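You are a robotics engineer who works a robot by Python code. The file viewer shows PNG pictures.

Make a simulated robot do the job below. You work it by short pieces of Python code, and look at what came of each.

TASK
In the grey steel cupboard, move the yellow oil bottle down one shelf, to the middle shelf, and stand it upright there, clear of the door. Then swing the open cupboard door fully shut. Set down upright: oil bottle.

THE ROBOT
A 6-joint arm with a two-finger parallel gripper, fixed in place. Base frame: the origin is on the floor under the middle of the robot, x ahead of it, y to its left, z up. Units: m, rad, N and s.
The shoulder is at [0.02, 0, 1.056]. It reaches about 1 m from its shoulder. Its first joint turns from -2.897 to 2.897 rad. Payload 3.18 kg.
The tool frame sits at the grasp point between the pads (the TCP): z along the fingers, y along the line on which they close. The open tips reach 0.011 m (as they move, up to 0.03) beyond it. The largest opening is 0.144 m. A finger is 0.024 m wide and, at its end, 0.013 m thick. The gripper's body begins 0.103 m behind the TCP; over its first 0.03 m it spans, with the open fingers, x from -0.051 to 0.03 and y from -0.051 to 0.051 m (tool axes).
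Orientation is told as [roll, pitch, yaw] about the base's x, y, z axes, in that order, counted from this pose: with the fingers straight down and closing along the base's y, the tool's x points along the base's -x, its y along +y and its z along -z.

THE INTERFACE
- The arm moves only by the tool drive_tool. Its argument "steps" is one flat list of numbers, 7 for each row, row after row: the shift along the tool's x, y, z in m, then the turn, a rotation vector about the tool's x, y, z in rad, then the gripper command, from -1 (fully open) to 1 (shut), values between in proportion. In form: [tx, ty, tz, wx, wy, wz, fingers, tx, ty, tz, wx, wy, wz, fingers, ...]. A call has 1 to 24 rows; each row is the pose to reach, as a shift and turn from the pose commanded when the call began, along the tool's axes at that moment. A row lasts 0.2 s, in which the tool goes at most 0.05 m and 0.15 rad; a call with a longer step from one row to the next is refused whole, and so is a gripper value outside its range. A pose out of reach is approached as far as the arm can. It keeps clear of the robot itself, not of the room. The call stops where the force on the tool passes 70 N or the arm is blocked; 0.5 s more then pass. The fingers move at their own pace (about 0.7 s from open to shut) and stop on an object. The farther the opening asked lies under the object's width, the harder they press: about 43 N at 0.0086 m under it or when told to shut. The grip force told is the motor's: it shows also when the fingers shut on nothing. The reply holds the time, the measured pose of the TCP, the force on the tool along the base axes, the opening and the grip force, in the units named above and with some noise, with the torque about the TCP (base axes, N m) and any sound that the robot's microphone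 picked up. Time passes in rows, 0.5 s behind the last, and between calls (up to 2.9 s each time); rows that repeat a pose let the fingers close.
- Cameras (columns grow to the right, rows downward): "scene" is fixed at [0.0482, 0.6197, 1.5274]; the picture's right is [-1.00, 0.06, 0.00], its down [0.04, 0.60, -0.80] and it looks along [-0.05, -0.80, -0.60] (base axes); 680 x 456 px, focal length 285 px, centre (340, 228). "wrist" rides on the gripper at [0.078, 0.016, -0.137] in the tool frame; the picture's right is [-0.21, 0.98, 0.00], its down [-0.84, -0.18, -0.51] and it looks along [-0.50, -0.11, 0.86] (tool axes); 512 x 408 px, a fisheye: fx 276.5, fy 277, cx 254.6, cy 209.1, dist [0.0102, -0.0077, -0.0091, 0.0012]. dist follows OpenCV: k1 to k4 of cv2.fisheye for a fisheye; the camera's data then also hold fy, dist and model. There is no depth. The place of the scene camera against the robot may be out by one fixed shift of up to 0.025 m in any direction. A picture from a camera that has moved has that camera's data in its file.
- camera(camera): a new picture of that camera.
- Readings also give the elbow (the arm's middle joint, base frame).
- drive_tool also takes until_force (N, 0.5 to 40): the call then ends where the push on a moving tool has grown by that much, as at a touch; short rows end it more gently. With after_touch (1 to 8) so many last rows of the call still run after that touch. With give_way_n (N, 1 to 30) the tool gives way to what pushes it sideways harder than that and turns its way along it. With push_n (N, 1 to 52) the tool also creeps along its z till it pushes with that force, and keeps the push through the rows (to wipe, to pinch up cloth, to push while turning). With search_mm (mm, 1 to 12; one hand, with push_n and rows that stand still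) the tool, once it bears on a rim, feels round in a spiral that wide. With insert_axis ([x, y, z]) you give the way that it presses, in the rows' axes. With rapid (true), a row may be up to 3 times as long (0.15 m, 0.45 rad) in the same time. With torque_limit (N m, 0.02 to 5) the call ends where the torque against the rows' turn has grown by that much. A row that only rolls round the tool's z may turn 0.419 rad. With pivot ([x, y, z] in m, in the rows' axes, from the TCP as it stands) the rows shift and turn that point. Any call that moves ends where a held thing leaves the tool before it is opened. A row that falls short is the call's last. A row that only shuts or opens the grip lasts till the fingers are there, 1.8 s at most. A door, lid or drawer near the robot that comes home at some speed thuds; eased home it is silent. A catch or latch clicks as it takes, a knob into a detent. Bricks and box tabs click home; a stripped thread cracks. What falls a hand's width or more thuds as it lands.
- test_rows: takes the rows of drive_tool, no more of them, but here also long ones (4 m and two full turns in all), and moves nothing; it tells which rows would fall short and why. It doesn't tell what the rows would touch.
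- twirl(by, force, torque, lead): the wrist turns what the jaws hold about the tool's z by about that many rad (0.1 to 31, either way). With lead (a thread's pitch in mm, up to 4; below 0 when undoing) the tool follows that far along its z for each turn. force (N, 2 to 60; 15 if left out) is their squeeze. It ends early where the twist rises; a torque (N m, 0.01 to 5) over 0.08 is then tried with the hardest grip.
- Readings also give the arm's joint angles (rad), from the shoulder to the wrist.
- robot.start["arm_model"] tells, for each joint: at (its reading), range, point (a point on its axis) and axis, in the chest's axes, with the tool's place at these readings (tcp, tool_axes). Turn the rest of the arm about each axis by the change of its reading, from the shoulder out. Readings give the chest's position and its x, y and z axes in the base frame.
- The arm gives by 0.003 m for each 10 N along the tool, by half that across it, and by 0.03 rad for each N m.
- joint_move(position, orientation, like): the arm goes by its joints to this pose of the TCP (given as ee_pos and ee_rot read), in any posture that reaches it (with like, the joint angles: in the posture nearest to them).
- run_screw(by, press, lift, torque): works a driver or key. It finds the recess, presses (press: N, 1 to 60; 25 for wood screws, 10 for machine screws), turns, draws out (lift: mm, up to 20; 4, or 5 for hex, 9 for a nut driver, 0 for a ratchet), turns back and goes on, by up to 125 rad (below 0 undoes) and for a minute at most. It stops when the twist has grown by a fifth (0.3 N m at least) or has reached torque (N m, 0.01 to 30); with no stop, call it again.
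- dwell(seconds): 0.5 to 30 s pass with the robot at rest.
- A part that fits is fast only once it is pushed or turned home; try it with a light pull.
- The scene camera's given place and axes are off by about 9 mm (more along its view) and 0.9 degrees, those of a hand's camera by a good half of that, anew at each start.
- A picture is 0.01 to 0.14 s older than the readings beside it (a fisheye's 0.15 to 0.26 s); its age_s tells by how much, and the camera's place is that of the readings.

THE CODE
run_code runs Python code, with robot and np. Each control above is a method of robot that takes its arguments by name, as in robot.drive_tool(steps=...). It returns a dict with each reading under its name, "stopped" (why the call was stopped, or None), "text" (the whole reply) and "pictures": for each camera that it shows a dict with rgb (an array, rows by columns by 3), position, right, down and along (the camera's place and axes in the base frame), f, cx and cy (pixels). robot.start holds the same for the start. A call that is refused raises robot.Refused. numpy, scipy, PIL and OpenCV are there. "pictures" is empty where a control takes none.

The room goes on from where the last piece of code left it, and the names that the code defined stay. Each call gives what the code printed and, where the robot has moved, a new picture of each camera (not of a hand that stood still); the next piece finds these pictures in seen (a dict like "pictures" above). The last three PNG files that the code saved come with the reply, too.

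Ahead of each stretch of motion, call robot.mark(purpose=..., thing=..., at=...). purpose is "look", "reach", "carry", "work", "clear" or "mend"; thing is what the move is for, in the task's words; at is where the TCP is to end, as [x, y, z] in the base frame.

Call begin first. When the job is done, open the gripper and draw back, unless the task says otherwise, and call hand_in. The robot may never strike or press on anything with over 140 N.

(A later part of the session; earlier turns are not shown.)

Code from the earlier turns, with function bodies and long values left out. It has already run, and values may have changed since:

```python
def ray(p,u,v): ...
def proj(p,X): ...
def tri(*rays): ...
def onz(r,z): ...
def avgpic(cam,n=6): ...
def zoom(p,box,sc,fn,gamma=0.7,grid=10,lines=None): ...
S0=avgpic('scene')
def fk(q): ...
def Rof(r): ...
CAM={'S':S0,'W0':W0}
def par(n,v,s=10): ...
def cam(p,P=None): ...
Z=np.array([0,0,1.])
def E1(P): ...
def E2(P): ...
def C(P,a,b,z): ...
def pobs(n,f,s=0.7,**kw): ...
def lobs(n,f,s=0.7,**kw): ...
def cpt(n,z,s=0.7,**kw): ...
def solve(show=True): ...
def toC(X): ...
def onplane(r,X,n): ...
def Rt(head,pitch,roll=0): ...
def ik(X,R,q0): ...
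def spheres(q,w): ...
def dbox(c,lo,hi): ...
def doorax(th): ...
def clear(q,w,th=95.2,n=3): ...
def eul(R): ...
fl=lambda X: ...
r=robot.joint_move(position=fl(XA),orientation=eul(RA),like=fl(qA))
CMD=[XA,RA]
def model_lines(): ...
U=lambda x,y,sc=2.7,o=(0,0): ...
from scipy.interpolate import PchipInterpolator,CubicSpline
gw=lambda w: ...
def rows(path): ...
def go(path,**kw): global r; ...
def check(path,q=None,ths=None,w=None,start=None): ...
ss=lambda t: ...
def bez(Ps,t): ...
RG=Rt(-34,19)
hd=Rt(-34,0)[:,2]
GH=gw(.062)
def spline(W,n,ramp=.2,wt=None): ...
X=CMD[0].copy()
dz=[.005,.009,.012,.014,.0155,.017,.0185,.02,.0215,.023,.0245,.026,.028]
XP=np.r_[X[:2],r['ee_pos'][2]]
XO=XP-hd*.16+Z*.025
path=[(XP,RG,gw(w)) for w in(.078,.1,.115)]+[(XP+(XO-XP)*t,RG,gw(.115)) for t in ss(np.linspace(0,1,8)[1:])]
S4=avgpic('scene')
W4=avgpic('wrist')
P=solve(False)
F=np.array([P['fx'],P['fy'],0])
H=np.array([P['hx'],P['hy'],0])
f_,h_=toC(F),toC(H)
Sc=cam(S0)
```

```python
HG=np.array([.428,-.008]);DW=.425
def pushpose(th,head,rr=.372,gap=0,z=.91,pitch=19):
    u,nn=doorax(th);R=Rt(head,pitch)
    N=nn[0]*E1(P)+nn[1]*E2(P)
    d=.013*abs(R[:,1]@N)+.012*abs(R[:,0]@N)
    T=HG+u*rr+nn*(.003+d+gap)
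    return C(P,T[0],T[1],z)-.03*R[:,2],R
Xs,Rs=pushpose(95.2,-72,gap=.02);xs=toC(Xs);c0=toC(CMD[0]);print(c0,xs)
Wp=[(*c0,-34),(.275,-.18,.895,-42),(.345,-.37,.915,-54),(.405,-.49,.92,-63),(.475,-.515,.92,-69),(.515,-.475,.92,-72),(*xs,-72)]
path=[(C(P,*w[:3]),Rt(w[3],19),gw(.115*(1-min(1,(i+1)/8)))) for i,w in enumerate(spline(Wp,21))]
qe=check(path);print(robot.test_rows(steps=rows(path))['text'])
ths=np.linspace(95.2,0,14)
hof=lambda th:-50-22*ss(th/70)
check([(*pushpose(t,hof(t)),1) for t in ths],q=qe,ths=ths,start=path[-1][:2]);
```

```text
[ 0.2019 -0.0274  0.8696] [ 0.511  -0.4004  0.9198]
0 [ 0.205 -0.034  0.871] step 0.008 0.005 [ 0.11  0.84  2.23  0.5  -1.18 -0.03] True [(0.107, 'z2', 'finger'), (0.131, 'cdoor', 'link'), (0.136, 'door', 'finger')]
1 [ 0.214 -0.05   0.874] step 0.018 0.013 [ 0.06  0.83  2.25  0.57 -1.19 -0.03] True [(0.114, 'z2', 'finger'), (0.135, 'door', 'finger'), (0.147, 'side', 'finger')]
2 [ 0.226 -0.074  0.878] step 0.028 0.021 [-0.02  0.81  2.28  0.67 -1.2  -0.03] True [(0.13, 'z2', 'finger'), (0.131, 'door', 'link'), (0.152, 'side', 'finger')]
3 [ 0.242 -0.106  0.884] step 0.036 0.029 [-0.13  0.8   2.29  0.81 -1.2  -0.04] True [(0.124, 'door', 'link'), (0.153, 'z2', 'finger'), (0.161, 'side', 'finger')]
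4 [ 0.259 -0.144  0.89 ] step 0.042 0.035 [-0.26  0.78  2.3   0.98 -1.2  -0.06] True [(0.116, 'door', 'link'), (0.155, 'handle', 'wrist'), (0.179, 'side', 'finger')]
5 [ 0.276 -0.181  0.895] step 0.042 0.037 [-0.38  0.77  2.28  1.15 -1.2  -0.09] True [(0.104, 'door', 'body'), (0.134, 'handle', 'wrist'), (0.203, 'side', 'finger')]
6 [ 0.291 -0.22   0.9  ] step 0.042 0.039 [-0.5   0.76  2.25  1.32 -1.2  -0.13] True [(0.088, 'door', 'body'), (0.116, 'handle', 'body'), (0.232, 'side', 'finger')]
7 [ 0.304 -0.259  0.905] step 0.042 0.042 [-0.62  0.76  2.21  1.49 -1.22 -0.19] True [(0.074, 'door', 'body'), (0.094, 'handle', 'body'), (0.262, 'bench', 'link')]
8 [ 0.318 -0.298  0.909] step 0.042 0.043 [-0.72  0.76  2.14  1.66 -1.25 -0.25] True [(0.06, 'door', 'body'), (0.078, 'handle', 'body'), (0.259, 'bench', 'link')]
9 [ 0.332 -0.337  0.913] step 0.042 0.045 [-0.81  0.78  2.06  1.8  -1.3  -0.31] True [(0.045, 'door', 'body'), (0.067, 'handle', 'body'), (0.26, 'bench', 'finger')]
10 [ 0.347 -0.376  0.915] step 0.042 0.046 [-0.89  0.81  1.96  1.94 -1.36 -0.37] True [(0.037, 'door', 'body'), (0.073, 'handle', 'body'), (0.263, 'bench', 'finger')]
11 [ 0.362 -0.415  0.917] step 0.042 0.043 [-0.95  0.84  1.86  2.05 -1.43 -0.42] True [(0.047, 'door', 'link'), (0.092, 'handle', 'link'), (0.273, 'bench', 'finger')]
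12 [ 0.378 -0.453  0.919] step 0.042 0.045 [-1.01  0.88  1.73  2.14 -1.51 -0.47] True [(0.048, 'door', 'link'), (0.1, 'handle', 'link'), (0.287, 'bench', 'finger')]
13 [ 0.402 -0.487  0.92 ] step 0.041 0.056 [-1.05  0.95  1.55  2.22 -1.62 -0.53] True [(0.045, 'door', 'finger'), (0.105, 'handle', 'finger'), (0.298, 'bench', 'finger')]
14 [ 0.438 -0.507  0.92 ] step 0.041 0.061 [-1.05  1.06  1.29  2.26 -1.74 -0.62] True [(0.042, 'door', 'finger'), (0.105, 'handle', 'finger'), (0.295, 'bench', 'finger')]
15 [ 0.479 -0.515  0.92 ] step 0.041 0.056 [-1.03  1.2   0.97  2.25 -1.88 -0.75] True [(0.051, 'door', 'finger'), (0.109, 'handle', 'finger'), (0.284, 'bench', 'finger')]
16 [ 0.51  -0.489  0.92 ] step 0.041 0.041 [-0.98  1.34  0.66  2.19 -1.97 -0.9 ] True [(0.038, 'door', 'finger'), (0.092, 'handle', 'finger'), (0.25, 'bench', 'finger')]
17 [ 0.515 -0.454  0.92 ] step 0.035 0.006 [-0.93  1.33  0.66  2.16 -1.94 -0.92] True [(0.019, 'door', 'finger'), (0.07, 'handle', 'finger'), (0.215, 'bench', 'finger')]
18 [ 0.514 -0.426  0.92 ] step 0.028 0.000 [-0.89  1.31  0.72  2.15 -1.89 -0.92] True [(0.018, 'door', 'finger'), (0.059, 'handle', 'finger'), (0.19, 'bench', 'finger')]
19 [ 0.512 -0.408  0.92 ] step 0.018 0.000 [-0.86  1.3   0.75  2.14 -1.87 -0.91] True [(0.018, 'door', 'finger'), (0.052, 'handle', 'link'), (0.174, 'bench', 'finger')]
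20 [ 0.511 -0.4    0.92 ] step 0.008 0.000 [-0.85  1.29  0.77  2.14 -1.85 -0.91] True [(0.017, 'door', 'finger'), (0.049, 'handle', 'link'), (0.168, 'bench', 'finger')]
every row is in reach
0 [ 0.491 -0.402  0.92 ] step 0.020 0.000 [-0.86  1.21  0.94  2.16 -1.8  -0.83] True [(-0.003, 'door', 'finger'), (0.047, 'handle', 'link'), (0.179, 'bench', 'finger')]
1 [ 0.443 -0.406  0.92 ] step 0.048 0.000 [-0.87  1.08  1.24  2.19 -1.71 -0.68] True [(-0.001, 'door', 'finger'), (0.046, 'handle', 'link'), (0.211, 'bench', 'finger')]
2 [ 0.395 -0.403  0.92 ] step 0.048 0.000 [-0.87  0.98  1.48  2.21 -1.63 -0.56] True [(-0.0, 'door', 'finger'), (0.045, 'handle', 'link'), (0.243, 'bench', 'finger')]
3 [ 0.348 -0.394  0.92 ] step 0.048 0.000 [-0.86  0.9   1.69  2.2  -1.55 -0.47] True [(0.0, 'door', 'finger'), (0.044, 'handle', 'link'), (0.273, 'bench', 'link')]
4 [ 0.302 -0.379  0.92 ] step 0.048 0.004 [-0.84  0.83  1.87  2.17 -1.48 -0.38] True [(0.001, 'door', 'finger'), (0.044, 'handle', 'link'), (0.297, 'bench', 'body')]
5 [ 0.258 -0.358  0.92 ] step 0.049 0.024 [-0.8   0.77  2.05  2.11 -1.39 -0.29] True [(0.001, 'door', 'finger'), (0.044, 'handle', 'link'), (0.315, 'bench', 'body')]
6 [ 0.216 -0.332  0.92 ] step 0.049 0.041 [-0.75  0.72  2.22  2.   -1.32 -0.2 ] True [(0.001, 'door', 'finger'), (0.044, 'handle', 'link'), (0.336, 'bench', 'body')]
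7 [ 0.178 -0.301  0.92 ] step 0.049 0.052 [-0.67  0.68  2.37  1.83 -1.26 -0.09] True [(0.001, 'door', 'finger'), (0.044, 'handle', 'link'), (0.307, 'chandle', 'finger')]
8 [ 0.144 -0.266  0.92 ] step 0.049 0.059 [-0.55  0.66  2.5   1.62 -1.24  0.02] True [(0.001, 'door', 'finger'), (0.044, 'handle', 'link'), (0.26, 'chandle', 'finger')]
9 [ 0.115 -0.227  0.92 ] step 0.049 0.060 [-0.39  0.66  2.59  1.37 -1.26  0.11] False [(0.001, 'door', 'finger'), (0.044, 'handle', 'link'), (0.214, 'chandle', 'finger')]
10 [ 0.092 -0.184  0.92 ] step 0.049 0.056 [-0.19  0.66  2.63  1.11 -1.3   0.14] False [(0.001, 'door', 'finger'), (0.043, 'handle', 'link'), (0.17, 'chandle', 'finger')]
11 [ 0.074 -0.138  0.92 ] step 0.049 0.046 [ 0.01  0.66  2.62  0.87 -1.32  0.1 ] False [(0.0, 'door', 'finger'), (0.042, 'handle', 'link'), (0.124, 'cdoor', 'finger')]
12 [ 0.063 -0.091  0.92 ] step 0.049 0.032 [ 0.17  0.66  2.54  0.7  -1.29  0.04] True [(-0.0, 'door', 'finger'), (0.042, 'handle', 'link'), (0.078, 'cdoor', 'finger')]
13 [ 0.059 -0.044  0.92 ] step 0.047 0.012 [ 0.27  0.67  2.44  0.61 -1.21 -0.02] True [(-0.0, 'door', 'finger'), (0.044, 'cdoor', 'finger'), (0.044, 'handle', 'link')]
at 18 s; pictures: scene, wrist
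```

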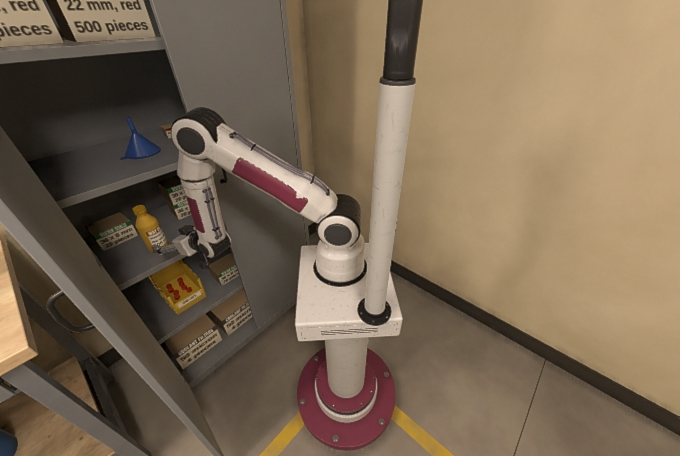

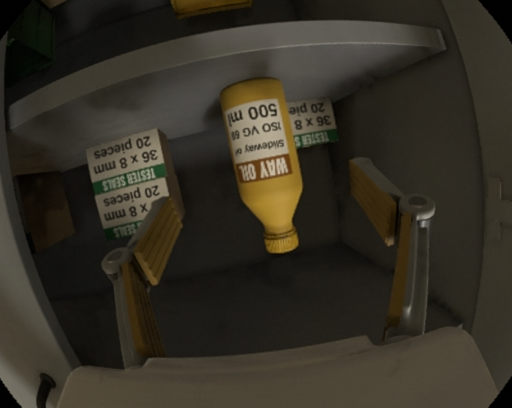

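```python
PK=dict(z=.90,pitch=23)
Xs,Rs=pushpose(95.2,-69,gap=.022,**PK);xs=toC(Xs)
Wp=[(*c0,-34,19),(.26,-.18,.89,-44,20),(.32,-.37,.908,-57,22),(.39,-.495,.912,-63,23),(.47,-.518,.912,-67,23),(.515,-.475,.912,-69,23),(*xs,-69,23)]
path=[(C(P,*w[:3]),Rt(w[3],w[4]),gw(.115*(1-min(1,(i+1)/8)))) for i,w in enumerate(spline(Wp,21))]
qe=check(path);print(robot.test_rows(steps=rows(path))['text'])
ths=np.linspace(95.2,0,14)
hof=lambda th:float(PchipInterpolator([-5,0,25,60,95.2],[-63,-63,-70,-71,-69])(th))
arc=[(*pushpose(t,hof(t),**PK),1) for t in ths]
check(arc,q=qe,ths=ths,start=path[-1][:2]);
print(robot.test_rows(steps=rows(path[2::2]+arc))['text'])
```

```text
0 [ 0.205 -0.034  0.871] step 0.008 0.008 [ 0.11  0.84  2.24  0.5  -1.18 -0.03] True [(0.107, 'z2', 'finger'), (0.13, 'cdoor', 'link'), (0.137, 'door', 'finger')]
1 [ 0.212 -0.052  0.873] step 0.019 0.019 [ 0.06  0.83  2.26  0.58 -1.19 -0.03] True [(0.115, 'z2', 'finger'), (0.137, 'door', 'link'), (0.149, 'side', 'finger')]
2 [ 0.222 -0.077  0.877] step 0.028 0.029 [-0.03  0.81  2.28  0.69 -1.2  -0.03] True [(0.13, 'z2', 'finger'), (0.135, 'door', 'link'), (0.157, 'side', 'finger')]
3 [ 0.235 -0.112  0.882] step 0.037 0.039 [-0.14  0.79  2.3   0.84 -1.2  -0.04] True [(0.13, 'door', 'link'), (0.156, 'z2', 'finger'), (0.17, 'side', 'finger')]
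4 [ 0.25  -0.151  0.887] step 0.043 0.046 [-0.28  0.78  2.31  1.03 -1.2  -0.05] True [(0.125, 'door', 'link'), (0.156, 'handle', 'wrist'), (0.188, 'z2', 'finger')]
5 [ 0.264 -0.191  0.891] step 0.043 0.047 [-0.4   0.76  2.29  1.22 -1.19 -0.09] True [(0.112, 'door', 'body'), (0.136, 'handle', 'wrist'), (0.217, 'side', 'finger')]
6 [ 0.276 -0.231  0.896] step 0.043 0.050 [-0.53  0.75  2.26  1.41 -1.19 -0.14] True [(0.098, 'door', 'body'), (0.121, 'handle', 'body'), (0.249, 'side', 'finger')]
7 [ 0.288 -0.272  0.9  ] step 0.043 0.052 [-0.64  0.75  2.21  1.59 -1.2  -0.19] True [(0.085, 'door', 'body'), (0.103, 'handle', 'body'), (0.277, 'bench', 'body')]
8 [ 0.3   -0.313  0.904] step 0.043 0.051 [-0.74  0.75  2.15  1.76 -1.23 -0.26] True [(0.07, 'door', 'body'), (0.09, 'handle', 'body'), (0.28, 'bench', 'link')]
9 [ 0.313 -0.353  0.907] step 0.043 0.046 [-0.83  0.76  2.07  1.91 -1.28 -0.31] True [(0.058, 'door', 'body'), (0.082, 'handle', 'body'), (0.284, 'bench', 'link')]
10 [ 0.329 -0.392  0.909] step 0.043 0.037 [-0.9   0.79  1.98  2.03 -1.33 -0.37] True [(0.053, 'door', 'body'), (0.089, 'handle', 'body'), (0.288, 'bench', 'finger')]
11 [ 0.345 -0.432  0.91 ] step 0.043 0.029 [-0.97  0.81  1.88  2.13 -1.4  -0.41] True [(0.067, 'door', 'link'), (0.109, 'handle', 'body'), (0.297, 'bench', 'finger')]
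12 [ 0.365 -0.469  0.912] step 0.042 0.028 [-1.03  0.86  1.75  2.22 -1.47 -0.46] True [(0.067, 'door', 'link'), (0.12, 'handle', 'link'), (0.308, 'bench', 'finger')]
13 [ 0.396 -0.498  0.912] step 0.042 0.036 [-1.06  0.93  1.57  2.27 -1.57 -0.52] True [(0.057, 'door', 'finger'), (0.121, 'handle', 'finger'), (0.311, 'bench', 'finger')]
14 [ 0.435 -0.513  0.912] step 0.042 0.036 [-1.06  1.03  1.33  2.29 -1.67 -0.61] True [(0.049, 'door', 'finger'), (0.116, 'handle', 'finger'), (0.301, 'bench', 'finger')]
15 [ 0.477 -0.517  0.912] step 0.042 0.034 [-1.04  1.15  1.06  2.29 -1.79 -0.72] True [(0.054, 'door', 'finger'), (0.117, 'handle', 'finger'), (0.287, 'bench', 'finger')]
16 [ 0.51  -0.49   0.912] step 0.042 0.025 [-0.98  1.25  0.82  2.24 -1.85 -0.84] True [(0.039, 'door', 'finger'), (0.099, 'handle', 'finger'), (0.251, 'bench', 'finger')]
17 [ 0.515 -0.455  0.912] step 0.036 0.004 [-0.93  1.25  0.82  2.21 -1.82 -0.87] True [(0.02, 'door', 'finger'), (0.079, 'handle', 'finger'), (0.216, 'bench', 'finger')]
18 [ 0.514 -0.426  0.912] step 0.028 0.000 [-0.89  1.23  0.86  2.19 -1.78 -0.87] True [(0.019, 'door', 'finger'), (0.067, 'handle', 'finger'), (0.19, 'bench', 'finger')]
19 [ 0.512 -0.408  0.912] step 0.019 0.000 [-0.87  1.22  0.89  2.18 -1.75 -0.87] True [(0.019, 'door', 'finger'), (0.058, 'handle', 'link'), (0.173, 'bench', 'finger')]
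20 [ 0.512 -0.4    0.912] step 0.008 0.000 [-0.85  1.22  0.9   2.17 -1.74 -0.87] True [(0.019, 'door', 'finger'), (0.055, 'handle', 'link'), (0.167, 'bench', 'finger')]
every row is in reach
0 [ 0.49  -0.402  0.912] step 0.022 0.000 [-0.86  1.15  1.06  2.19 -1.69 -0.8 ] True [(-0.003, 'door', 'finger'), (0.054, 'handle', 'link'), (0.179, 'bench', 'finger')]
1 [ 0.443 -0.405  0.912] step 0.047 0.012 [-0.87  1.03  1.31  2.21 -1.62 -0.67] True [(-0.001, 'door', 'finger'), (0.053, 'handle', 'link'), (0.211, 'bench', 'finger')]
2 [ 0.395 -0.403  0.912] step 0.048 0.010 [-0.87  0.94  1.53  2.22 -1.55 -0.56] True [(-0.0, 'door', 'finger'), (0.051, 'handle', 'link'), (0.243, 'bench', 'finger')]
3 [ 0.348 -0.394  0.912] step 0.048 0.007 [-0.86  0.86  1.73  2.21 -1.48 -0.47] True [(0.001, 'door', 'finger'), (0.049, 'handle', 'link'), (0.273, 'bench', 'link')]
4 [ 0.302 -0.378  0.912] step 0.048 0.005 [-0.83  0.8   1.9   2.18 -1.4  -0.39] True [(0.001, 'door', 'finger'), (0.049, 'handle', 'link'), (0.297, 'bench', 'body')]
5 [ 0.258 -0.358  0.912] step 0.049 0.001 [-0.79  0.74  2.06  2.13 -1.34 -0.31] True [(0.001, 'door', 'finger'), (0.049, 'handle', 'link'), (0.312, 'bench', 'body')]
6 [ 0.217 -0.331  0.912] step 0.049 0.001 [-0.72  0.7   2.19  2.04 -1.27 -0.24] True [(0.002, 'door', 'finger'), (0.049, 'handle', 'link'), (0.328, 'bench', 'body')]
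7 [ 0.18  -0.299  0.912] step 0.049 0.003 [-0.63  0.67  2.3   1.93 -1.22 -0.17] True [(0.001, 'door', 'finger'), (0.048, 'handle', 'link'), (0.31, 'chandle', 'finger')]
8 [ 0.147 -0.263  0.912] step 0.049 0.004 [-0.51  0.65  2.38  1.78 -1.19 -0.12] True [(0.001, 'door', 'finger'), (0.047, 'handle', 'link'), (0.263, 'chandle', 'finger')]
9 [ 0.12  -0.222  0.912] step 0.049 0.006 [-0.37  0.64  2.42  1.63 -1.17 -0.08] True [(0.0, 'door', 'finger'), (0.046, 'handle', 'link'), (0.217, 'chandle', 'finger')]
10 [ 0.098 -0.18   0.912] step 0.048 0.011 [-0.22  0.64  2.43  1.47 -1.16 -0.08] True [(0.0, 'door', 'finger'), (0.047, 'handle', 'link'), (0.173, 'cdoor', 'finger')]
11 [ 0.081 -0.137  0.912] step 0.046 0.042 [-0.08  0.64  2.42  1.28 -1.15 -0.08] True [(0.001, 'door', 'finger'), (0.048, 'handle', 'link'), (0.127, 'cdoor', 'finger')]
12 [ 0.07  -0.092  0.912] step 0.046 0.049 [ 0.05  0.65  2.39  1.11 -1.12 -0.1 ] True [(0.001, 'door', 'finger'), (0.048, 'handle', 'link'), (0.083, 'cdoor', 'finger')]
13 [ 0.065 -0.046  0.912] step 0.046 0.024 [ 0.15  0.67  2.3   1.01 -1.07 -0.16] True [(0.001, 'door', 'finger'), (0.048, 'cdoor', 'finger'), (0.049, 'handle', 'link')]
every row is in reach
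at 18 s; pictures: scene, wrist
```

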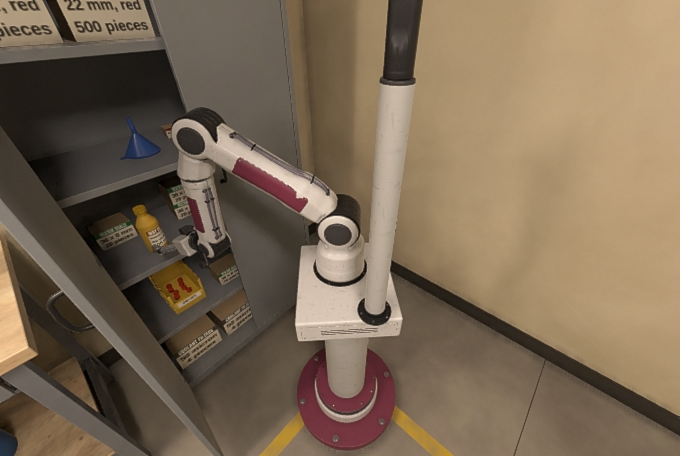

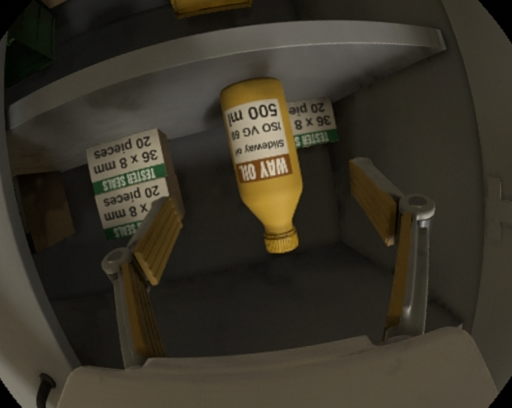

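```python
robot.mark(purpose='reach',thing='open cupboard door',at=fl(Xs))
go(path)
S5=avgpic('scene');W5=avgpic('wrist');CAM.update(S5=S5,W5=W5)
def door_lines(th):
    u,nn=doorax(th);return [[C(P,*(HG+u*DW+nn*d),z) for z in(.1,1.8)] for d in(.003,-.018)]
zoom(cam(W5),(0,0,512,408),2.7,'a.png',grid=20,lines=model_lines()[:10]+door_lines(95.2))
zoom(cam(S5),(0,150,280,456),4,'b.png',grid=20,lines=door_lines(95.2))
```

```text
t: 23.2
ee_pos: [0.561, 0.2922, 0.9116]
ee_rot: [0.008, -1.168, -1.209]
wrist_force: [-0.1, 0.5, -0.5]
ft_torque: [-0.03, -0.06, -0.01]
grip_width: 0.0
finger_force: 30.6
joint angles: [-0.855, 1.211, 0.0, 0.904, 2.171, -1.735, -0.869]
elbow: [0.2729, 0.2892, 1.1594]
joints allow a turn about the tool's z of: [3.84, -2.094]
chest position: [-0.0009, 0.0004, 1.0564]
chest axes: [[1.0, 0.0, 0.0], [0.0, 1.0, 0.0], [0.0, 0.0, 1.0]]
at 23 s; pictures: scene, wrist, a.png, b.png
```

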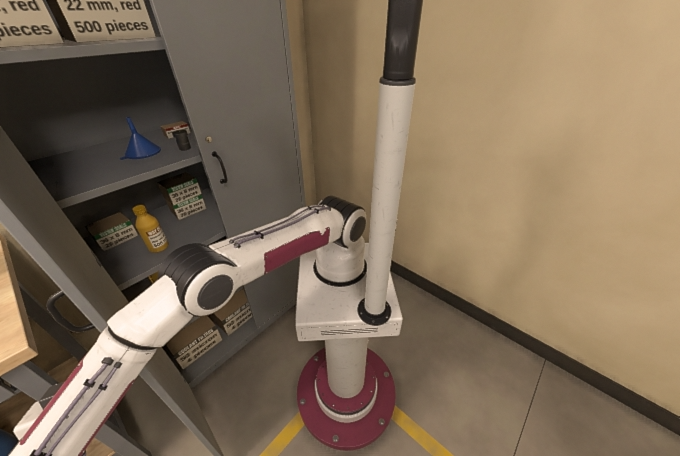

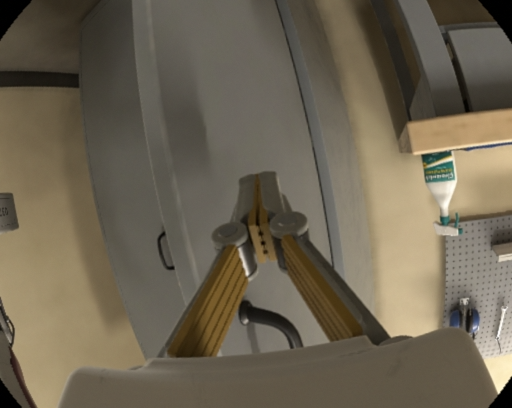

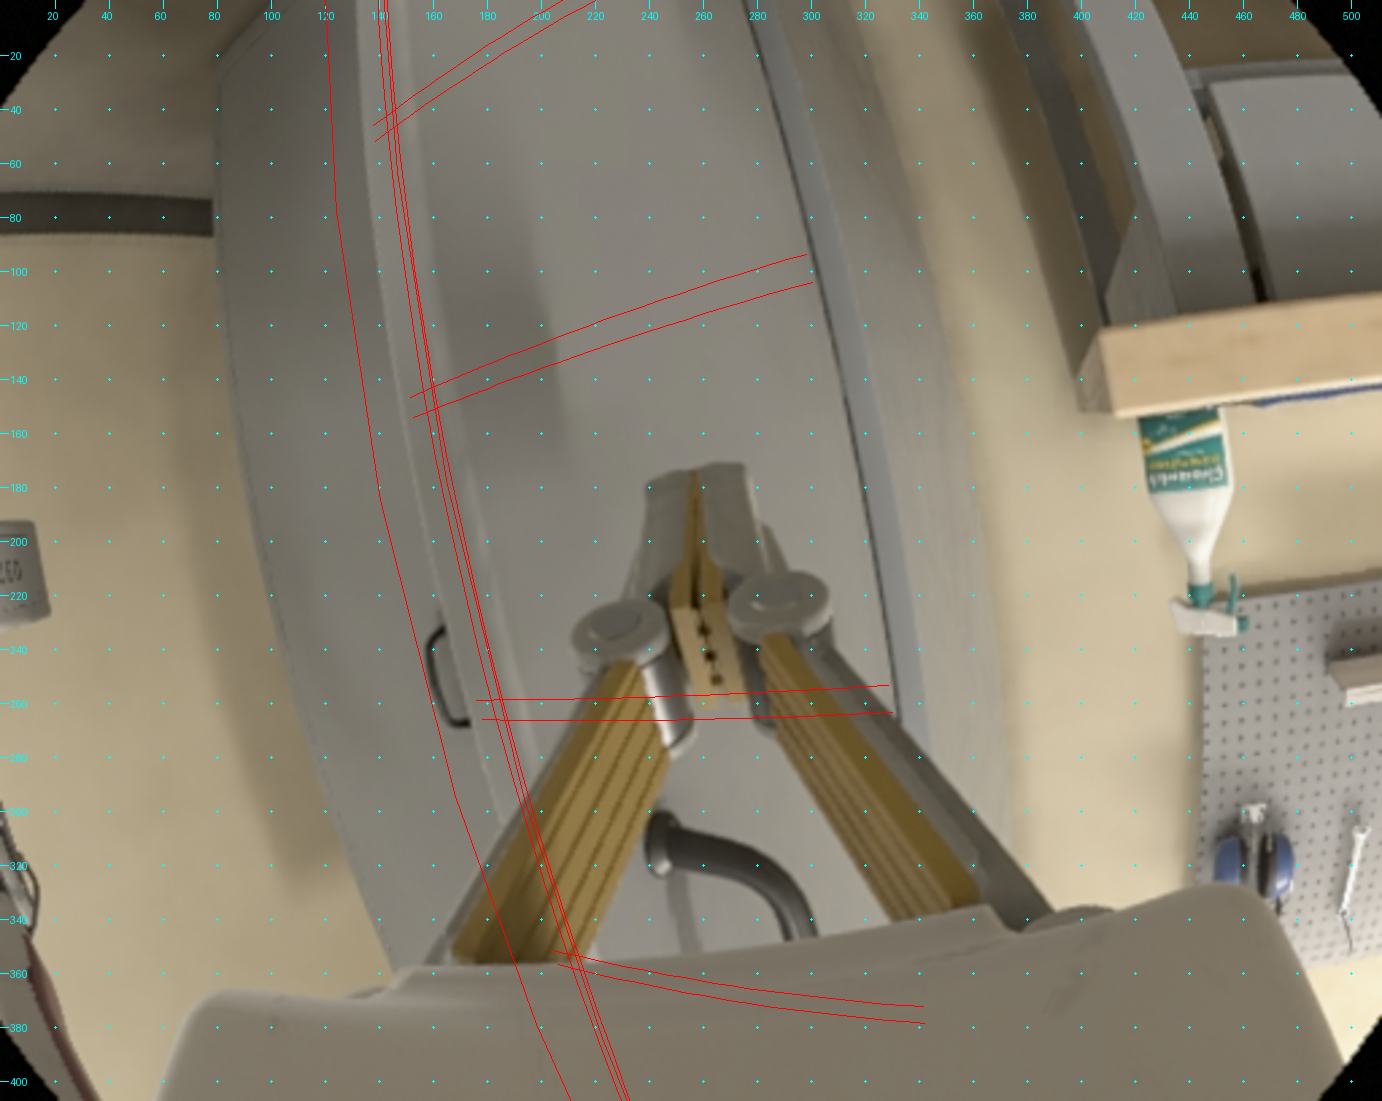

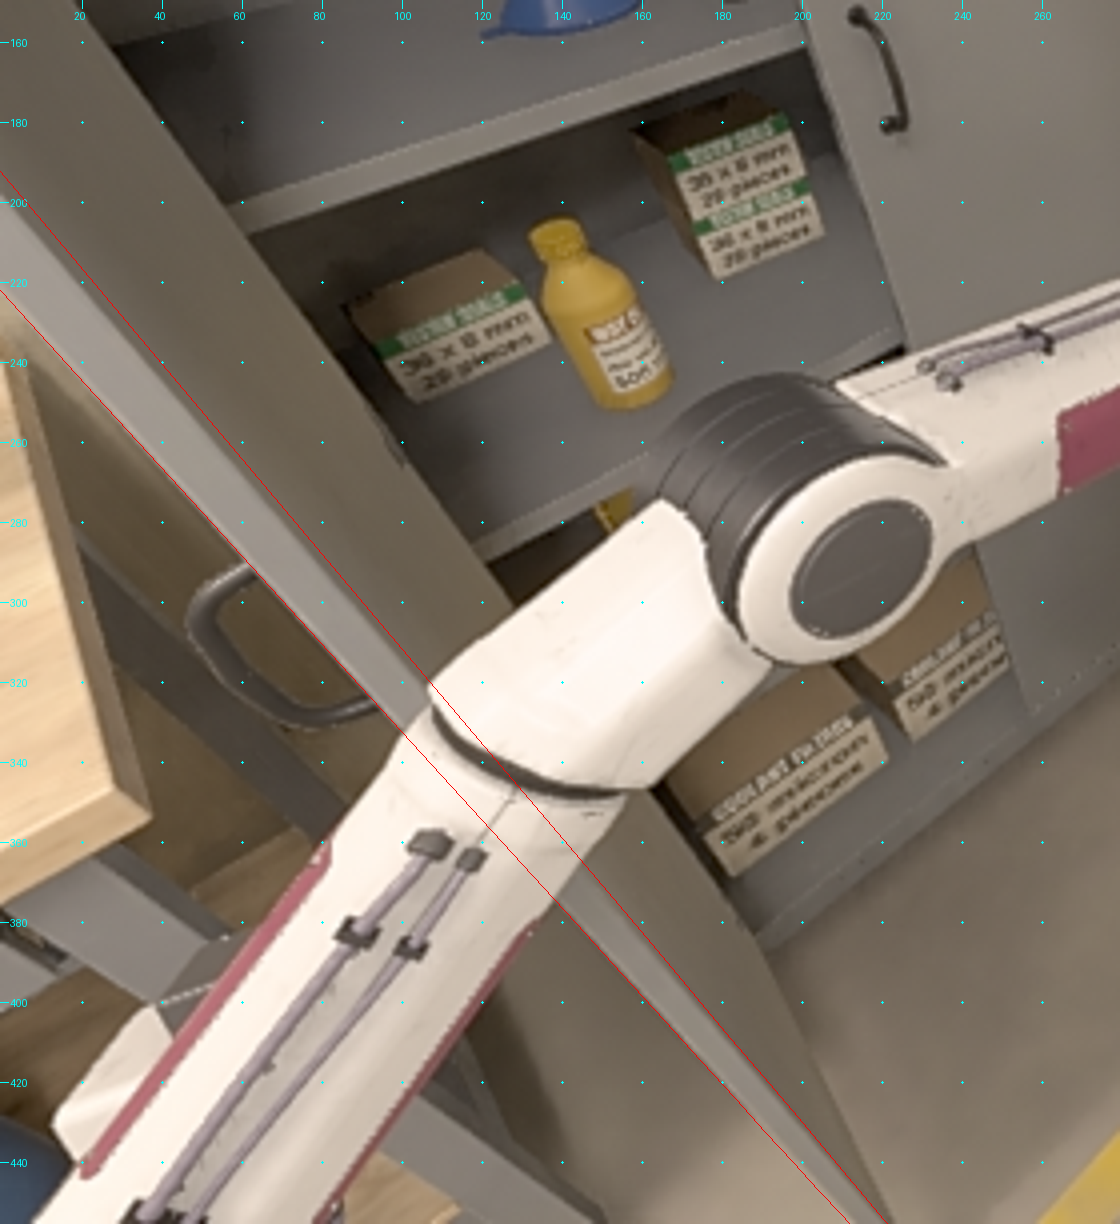

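```python
lobs('ofree',lambda P:(np.array([P['fx'],P['fy'],0]),Z),1,W5=[U(359,40),U(375,250),U(410,480),U(480,760)])
pobs('chlow',lambda P:C(P,'chlow_a','chlow_b','zh'),1.5,W5=U(446,628))
P0=dict(P);Hw=C(P,*HG,0)
P=solve(False);print({k:round(float(P[k]),4) for k in('ox','oy','phi','z2','z3','bs','bp','th','aw','chlow_a','chlow_b','zh')})
F=np.array([P['fx'],P['fy'],0]);H=np.array([P['hx'],P['hy'],0]);f_,h_=toC(F),toC(H)
print(F,H,f_,h_,np.linalg.norm(F-H),np.degrees(np.arctan2(-(f_-h_)[1],-(f_-h_)[0])),'old pivot',toC(Hw))
print('outer hinge edge',toC(onplane(ray(cam(W5),*U(862,490)),H,E2(P))),'tip',toC(CMD[0]+.03*CMD[1][:,2]))
```

```text
rms 0.8820823302459027 [(('cedge', 'W0', (147.5, 129.5)), 2.4), (('cedge', 'W1', (83.2037037037037, 364.3148148148148)), 6.2), (('cedge', 'W4', (35.425925925925924, 255.05555555555554)), -4.0), (('cedge', 'W4', (80.24074074074073, 364.3148148148148)), 2.3), (('ohinge', 'W4', (482.8333333333333, 266.16666666666663)), -3.4), (('ohinge', 'W4', (472.46296296296293, 329.1296296296296)), -2.6)]
{'ox': 0.4821, 'oy': -0.3537, 'phi': 0.7857, 'z2': 0.7538, 'z3': 1.1045, 'bs': 0.0261, 'bp': -0.0026, 'th': 0.0159, 'aw': 0.4248, 'chlow_a': -0.0409, 'chlow_b': -0.0054, 'zh': 0.9907}
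[0.4979 0.2646 0.    ] [ 0.7665 -0.06    0.    ] [ 0.4484 -0.4259  0.    ] [ 0.4087 -0.0064  0.    ] 0.42135277250023023 95.41100175373131 old pivot [ 0.4296 -0.008   0.    ]
outer hinge edge [ 0.4306 -0.0064  0.9202] tip [ 0.5013 -0.3751  0.9   ]
at 23 s; pictures: none, as the robot has not moved
```

```python
HG=np.array([.429,-.005]);DW=.422
n=24;t=(np.arange(n)+.5)/n;v=np.minimum(1,np.minimum(t/.25,(1-t)/.35))**.9
ths=98.6+(5-98.6)*np.cumsum(v)/v.sum()
arc=[(*pushpose(t,hof(min(t,95.2)),rr=.375,**PK),1) for t in ths]
check(arc,ths=np.minimum(ths,95.4))
tr=robot.test_rows(steps=rows(arc))['text'];print(tr)
if 'every row' in tr:
    robot.mark(purpose='work',thing='open cupboard door',at=fl(pushpose(0,hof(0),rr=.375,**PK)[0]))
    go(arc)
    zoom(cam(seen['wrist']),(0,0,512,408),2.7,'a.png',grid=20,lines=model_lines()[8:10]+door_lines(5))
    zoom(cam(seen['scene']),(0,0,340,456),3,'b.png',grid=20,lines=door_lines(5))
```

```text
0 [ 0.509 -0.399  0.912] step 0.004 0.000 [-0.85  1.21  0.92  2.17 -1.73 -0.86] True [(0.014, 'door', 'finger'), (0.056, 'handle', 'link'), (0.167, 'bench', 'finger')]
1 [ 0.499 -0.401  0.912] step 0.010 0.000 [-0.86  1.17  1.    2.18 -1.71 -0.83] True [(0.004, 'door', 'finger'), (0.056, 'handle', 'link'), (0.173, 'bench', 'finger')]
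2 [ 0.483 -0.403  0.912] step 0.016 0.002 [-0.86  1.13  1.1   2.19 -1.68 -0.78] True [(-0.003, 'door', 'finger'), (0.056, 'handle', 'link'), (0.184, 'bench', 'finger')]
3 [ 0.461 -0.405  0.912] step 0.022 0.006 [-0.87  1.07  1.22  2.2  -1.65 -0.72] True [(-0.002, 'door', 'finger'), (0.055, 'handle', 'link'), (0.198, 'bench', 'finger')]
4 [ 0.434 -0.405  0.912] step 0.027 0.006 [-0.87  1.01  1.36  2.21 -1.6  -0.65] True [(-0.001, 'door', 'finger'), (0.054, 'handle', 'link'), (0.217, 'bench', 'finger')]
5 [ 0.401 -0.403  0.912] step 0.033 0.007 [-0.87  0.95  1.51  2.22 -1.55 -0.58] True [(-0.0, 'door', 'finger'), (0.053, 'handle', 'link'), (0.239, 'bench', 'finger')]
6 [ 0.365 -0.398  0.912] step 0.036 0.006 [-0.86  0.89  1.66  2.21 -1.5  -0.5 ] True [(0.0, 'door', 'finger'), (0.052, 'handle', 'link'), (0.263, 'bench', 'link')]
7 [ 0.33  -0.389  0.912] step 0.036 0.004 [-0.85  0.84  1.8   2.2  -1.45 -0.44] True [(0.001, 'door', 'finger'), (0.051, 'handle', 'link'), (0.284, 'bench', 'link')]
8 [ 0.296 -0.376  0.912] step 0.036 0.003 [-0.83  0.79  1.93  2.17 -1.39 -0.38] True [(0.001, 'door', 'finger'), (0.05, 'handle', 'link'), (0.299, 'bench', 'body')]
9 [ 0.264 -0.36   0.912] step 0.036 0.001 [-0.79  0.75  2.04  2.13 -1.34 -0.32] True [(0.001, 'door', 'finger'), (0.05, 'handle', 'link'), (0.311, 'bench', 'body')]
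10 [ 0.232 -0.342  0.912] step 0.036 0.001 [-0.75  0.71  2.15  2.08 -1.29 -0.27] True [(0.002, 'door', 'finger'), (0.049, 'handle', 'link'), (0.322, 'bench', 'body')]
11 [ 0.203 -0.32   0.912] step 0.037 0.001 [-0.69  0.69  2.24  2.   -1.25 -0.21] True [(0.002, 'door', 'finger'), (0.049, 'handle', 'link'), (0.334, 'bench', 'body')]
12 [ 0.176 -0.295  0.912] step 0.037 0.002 [-0.62  0.67  2.32  1.91 -1.22 -0.16] True [(0.001, 'door', 'finger'), (0.049, 'handle', 'link'), (0.304, 'chandle', 'finger')]
13 [ 0.151 -0.268  0.912] step 0.037 0.003 [-0.53  0.65  2.38  1.8  -1.19 -0.12] True [(0.001, 'door', 'finger'), (0.048, 'handle', 'link'), (0.269, 'chandle', 'finger')]
14 [ 0.129 -0.239  0.912] step 0.037 0.004 [-0.43  0.64  2.42  1.69 -1.18 -0.09] True [(0.001, 'door', 'finger'), (0.048, 'handle', 'link'), (0.235, 'chandle', 'finger')]
15 [ 0.11  -0.207  0.912] step 0.037 0.005 [-0.31  0.64  2.44  1.57 -1.17 -0.07] True [(0.0, 'door', 'finger'), (0.047, 'handle', 'link'), (0.201, 'chandle', 'finger')]
16 [ 0.096 -0.178  0.912] step 0.032 0.009 [-0.22  0.64  2.44  1.46 -1.16 -0.07] True [(0.0, 'door', 'finger'), (0.047, 'handle', 'link'), (0.171, 'cdoor', 'finger')]
17 [ 0.085 -0.153  0.912] step 0.028 0.022 [-0.13  0.64  2.43  1.35 -1.15 -0.07] True [(0.001, 'door', 'finger'), (0.047, 'handle', 'link'), (0.143, 'cdoor', 'finger')]
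18 [ 0.078 -0.13   0.912] step 0.024 0.025 [-0.06  0.64  2.43  1.26 -1.15 -0.08] True [(0.001, 'door', 'finger'), (0.048, 'handle', 'link'), (0.12, 'cdoor', 'finger')]
19 [ 0.072 -0.111  0.912] step 0.020 0.022 [ 0.    0.65  2.41  1.18 -1.14 -0.08] True [(0.001, 'door', 'finger'), (0.048, 'handle', 'link'), (0.101, 'cdoor', 'finger')]
20 [ 0.069 -0.096  0.912] step 0.016 0.016 [ 0.05  0.65  2.4   1.12 -1.13 -0.09] True [(0.001, 'door', 'finger'), (0.048, 'handle', 'link'), (0.086, 'cdoor', 'finger')]
21 [ 0.067 -0.084  0.912] step 0.012 0.011 [ 0.08  0.65  2.38  1.09 -1.12 -0.1 ] True [(0.001, 'door', 'finger'), (0.049, 'handle', 'link'), (0.075, 'cdoor', 'finger')]
22 [ 0.066 -0.077  0.912] step 0.007 0.006 [ 0.1   0.65  2.37  1.06 -1.11 -0.11] True [(0.001, 'door', 'finger'), (0.049, 'handle', 'link'), (0.069, 'cdoor', 'finger')]
23 [ 0.065 -0.074  0.912] step 0.003 0.002 [ 0.1   0.66  2.37  1.06 -1.11 -0.11] True [(0.001, 'door', 'finger'), (0.049, 'handle', 'link'), (0.067, 'cdoor', 'finger')]
every row is in reach
t: 28.4
ee_pos: [0.476, -0.254, 0.9128]
ee_rot: [-0.008, -1.168, -1.106]
wrist_force: [0.0, -0.2, -1.1]
ft_torque: [0.03, 0.03, -0.01]
grip_width: 0.0
finger_force: 31.5
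joint angles: [0.099, 0.651, 0.0, 2.361, 1.065, -1.103, -0.124]
elbow: [0.2877, -0.0254, 1.345]
joints allow a turn about the tool's z of: [3.142, -2.793]
chest position: [-0.0009, 0.0004, 1.0564]
chest axes: [[1.0, 0.0, 0.0], [0.0, 1.0, 0.0], [0.0, 0.0, 1.0]]
heard: click
at 28 s; pictures: scene, wrist, a.png, b.png
```

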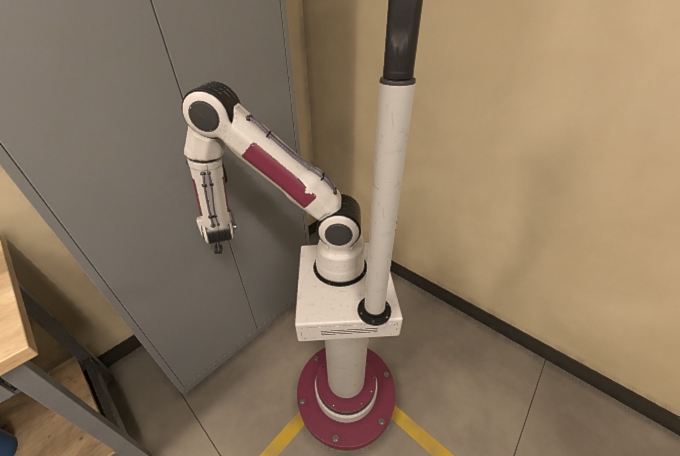

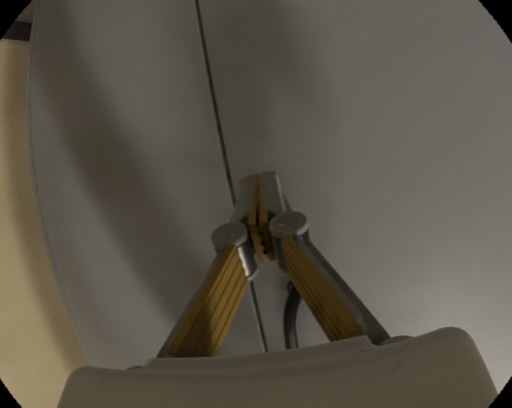

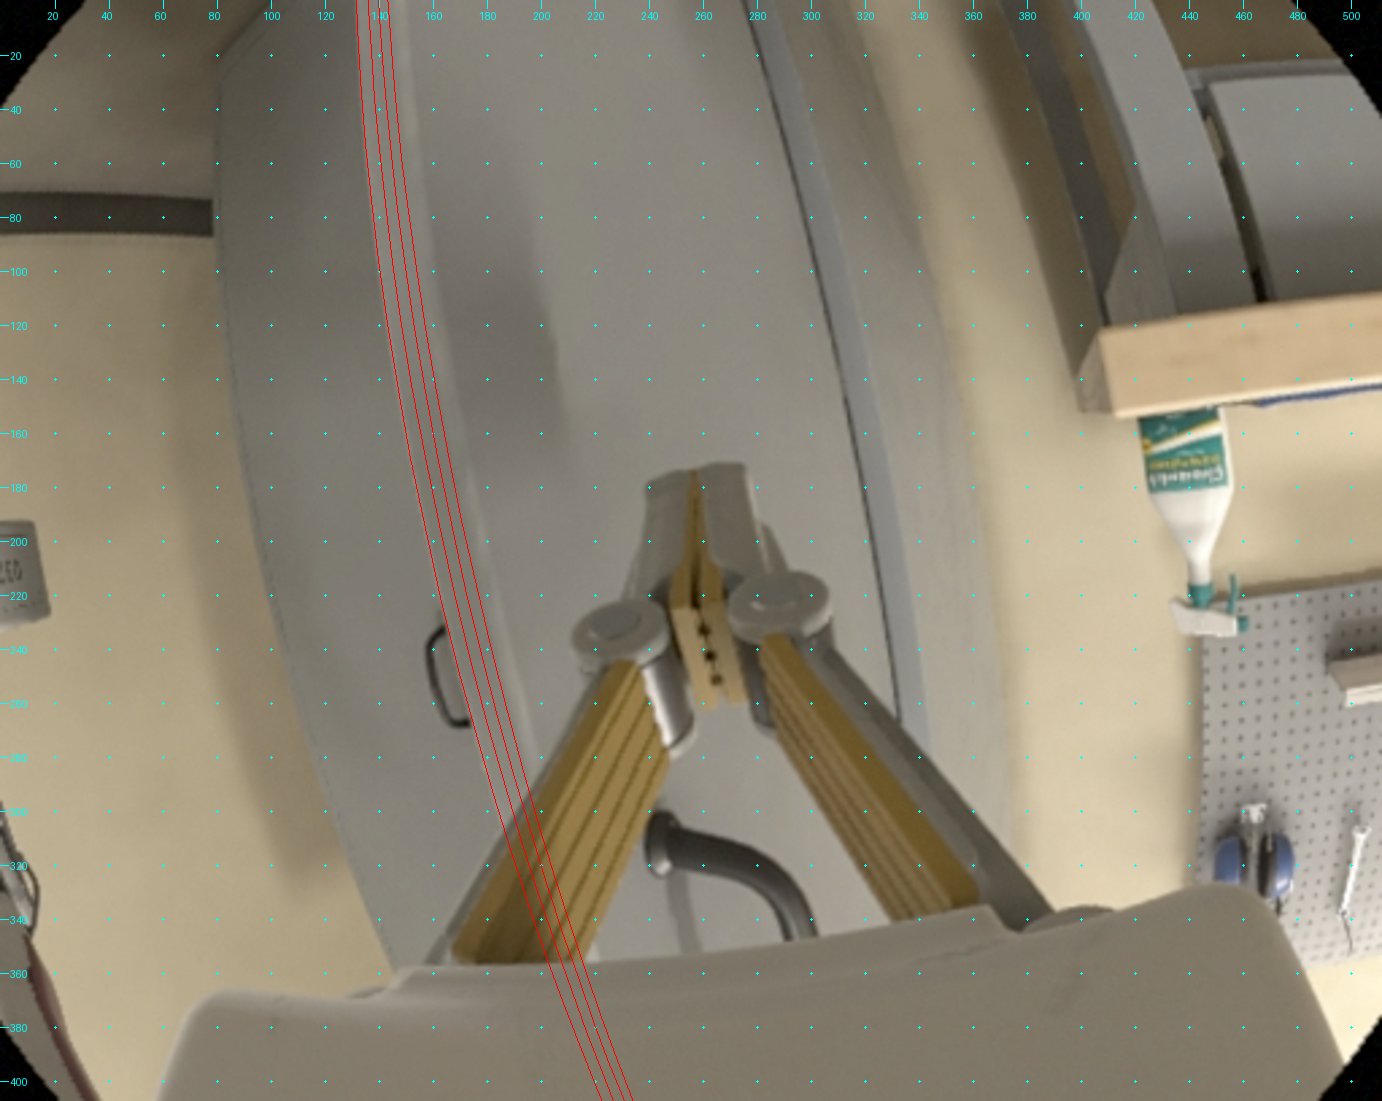

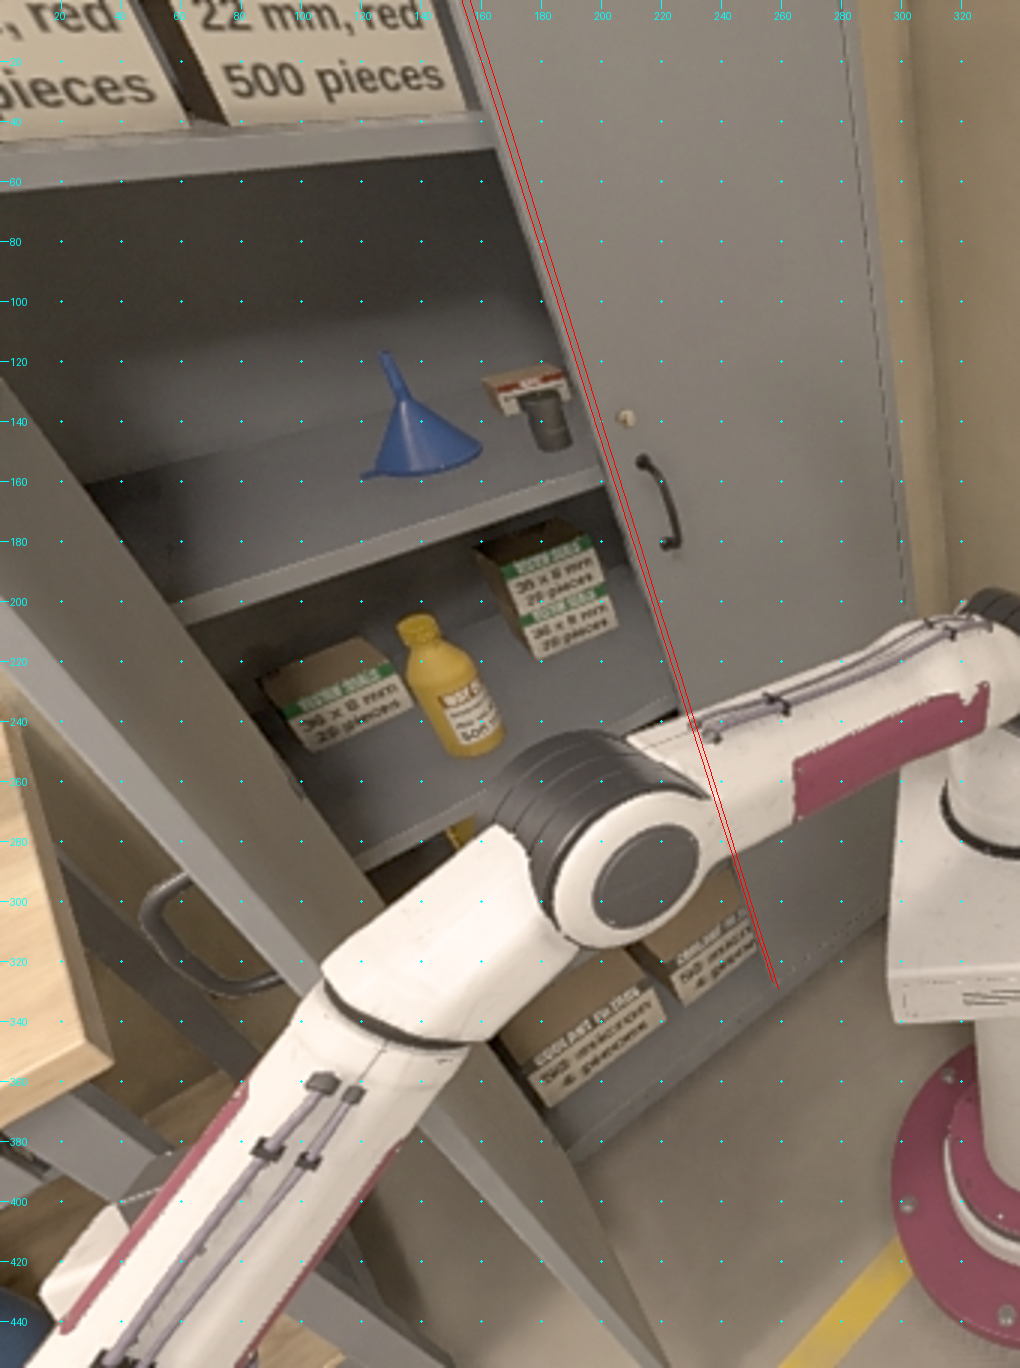

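```python
S6=avgpic('scene');W6=avgpic('wrist');CAM.update(S6=S6,W6=W6)
zoom(cam(W6),(140,0,360,360),3.5,'a.png',grid=20,lines=model_lines()[8:9]+door_lines(5)[:1]+door_lines(0)[:1])
zoom(cam(S6),(150,260,310,410),8,'b.png',grid=10)
zoom(cam(S6),(110,0,230,100),10,'c.png',grid=10)
g=W6['rgb'].mean(2)
for v in(40,100,150): 
    u=190+np.argmin(g[v,190:240]);print(v,u,g[v,u-8:u+9].round(0))
```

```text
40 203 [75. 74. 74. 75. 78. 72. 57. 36. 27. 36. 60. 68. 68. 67. 67. 69. 68.]
100 214 [73. 72. 72. 74. 75. 67. 53. 35. 29. 41. 55. 65. 68. 68. 67. 68. 68.]
150 224 [76. 76. 77. 79. 76. 66. 49. 31. 30. 47. 60. 68. 69. 69. 69. 70. 70.]
at 28 s; pictures: a.png, b.png, c.png
```

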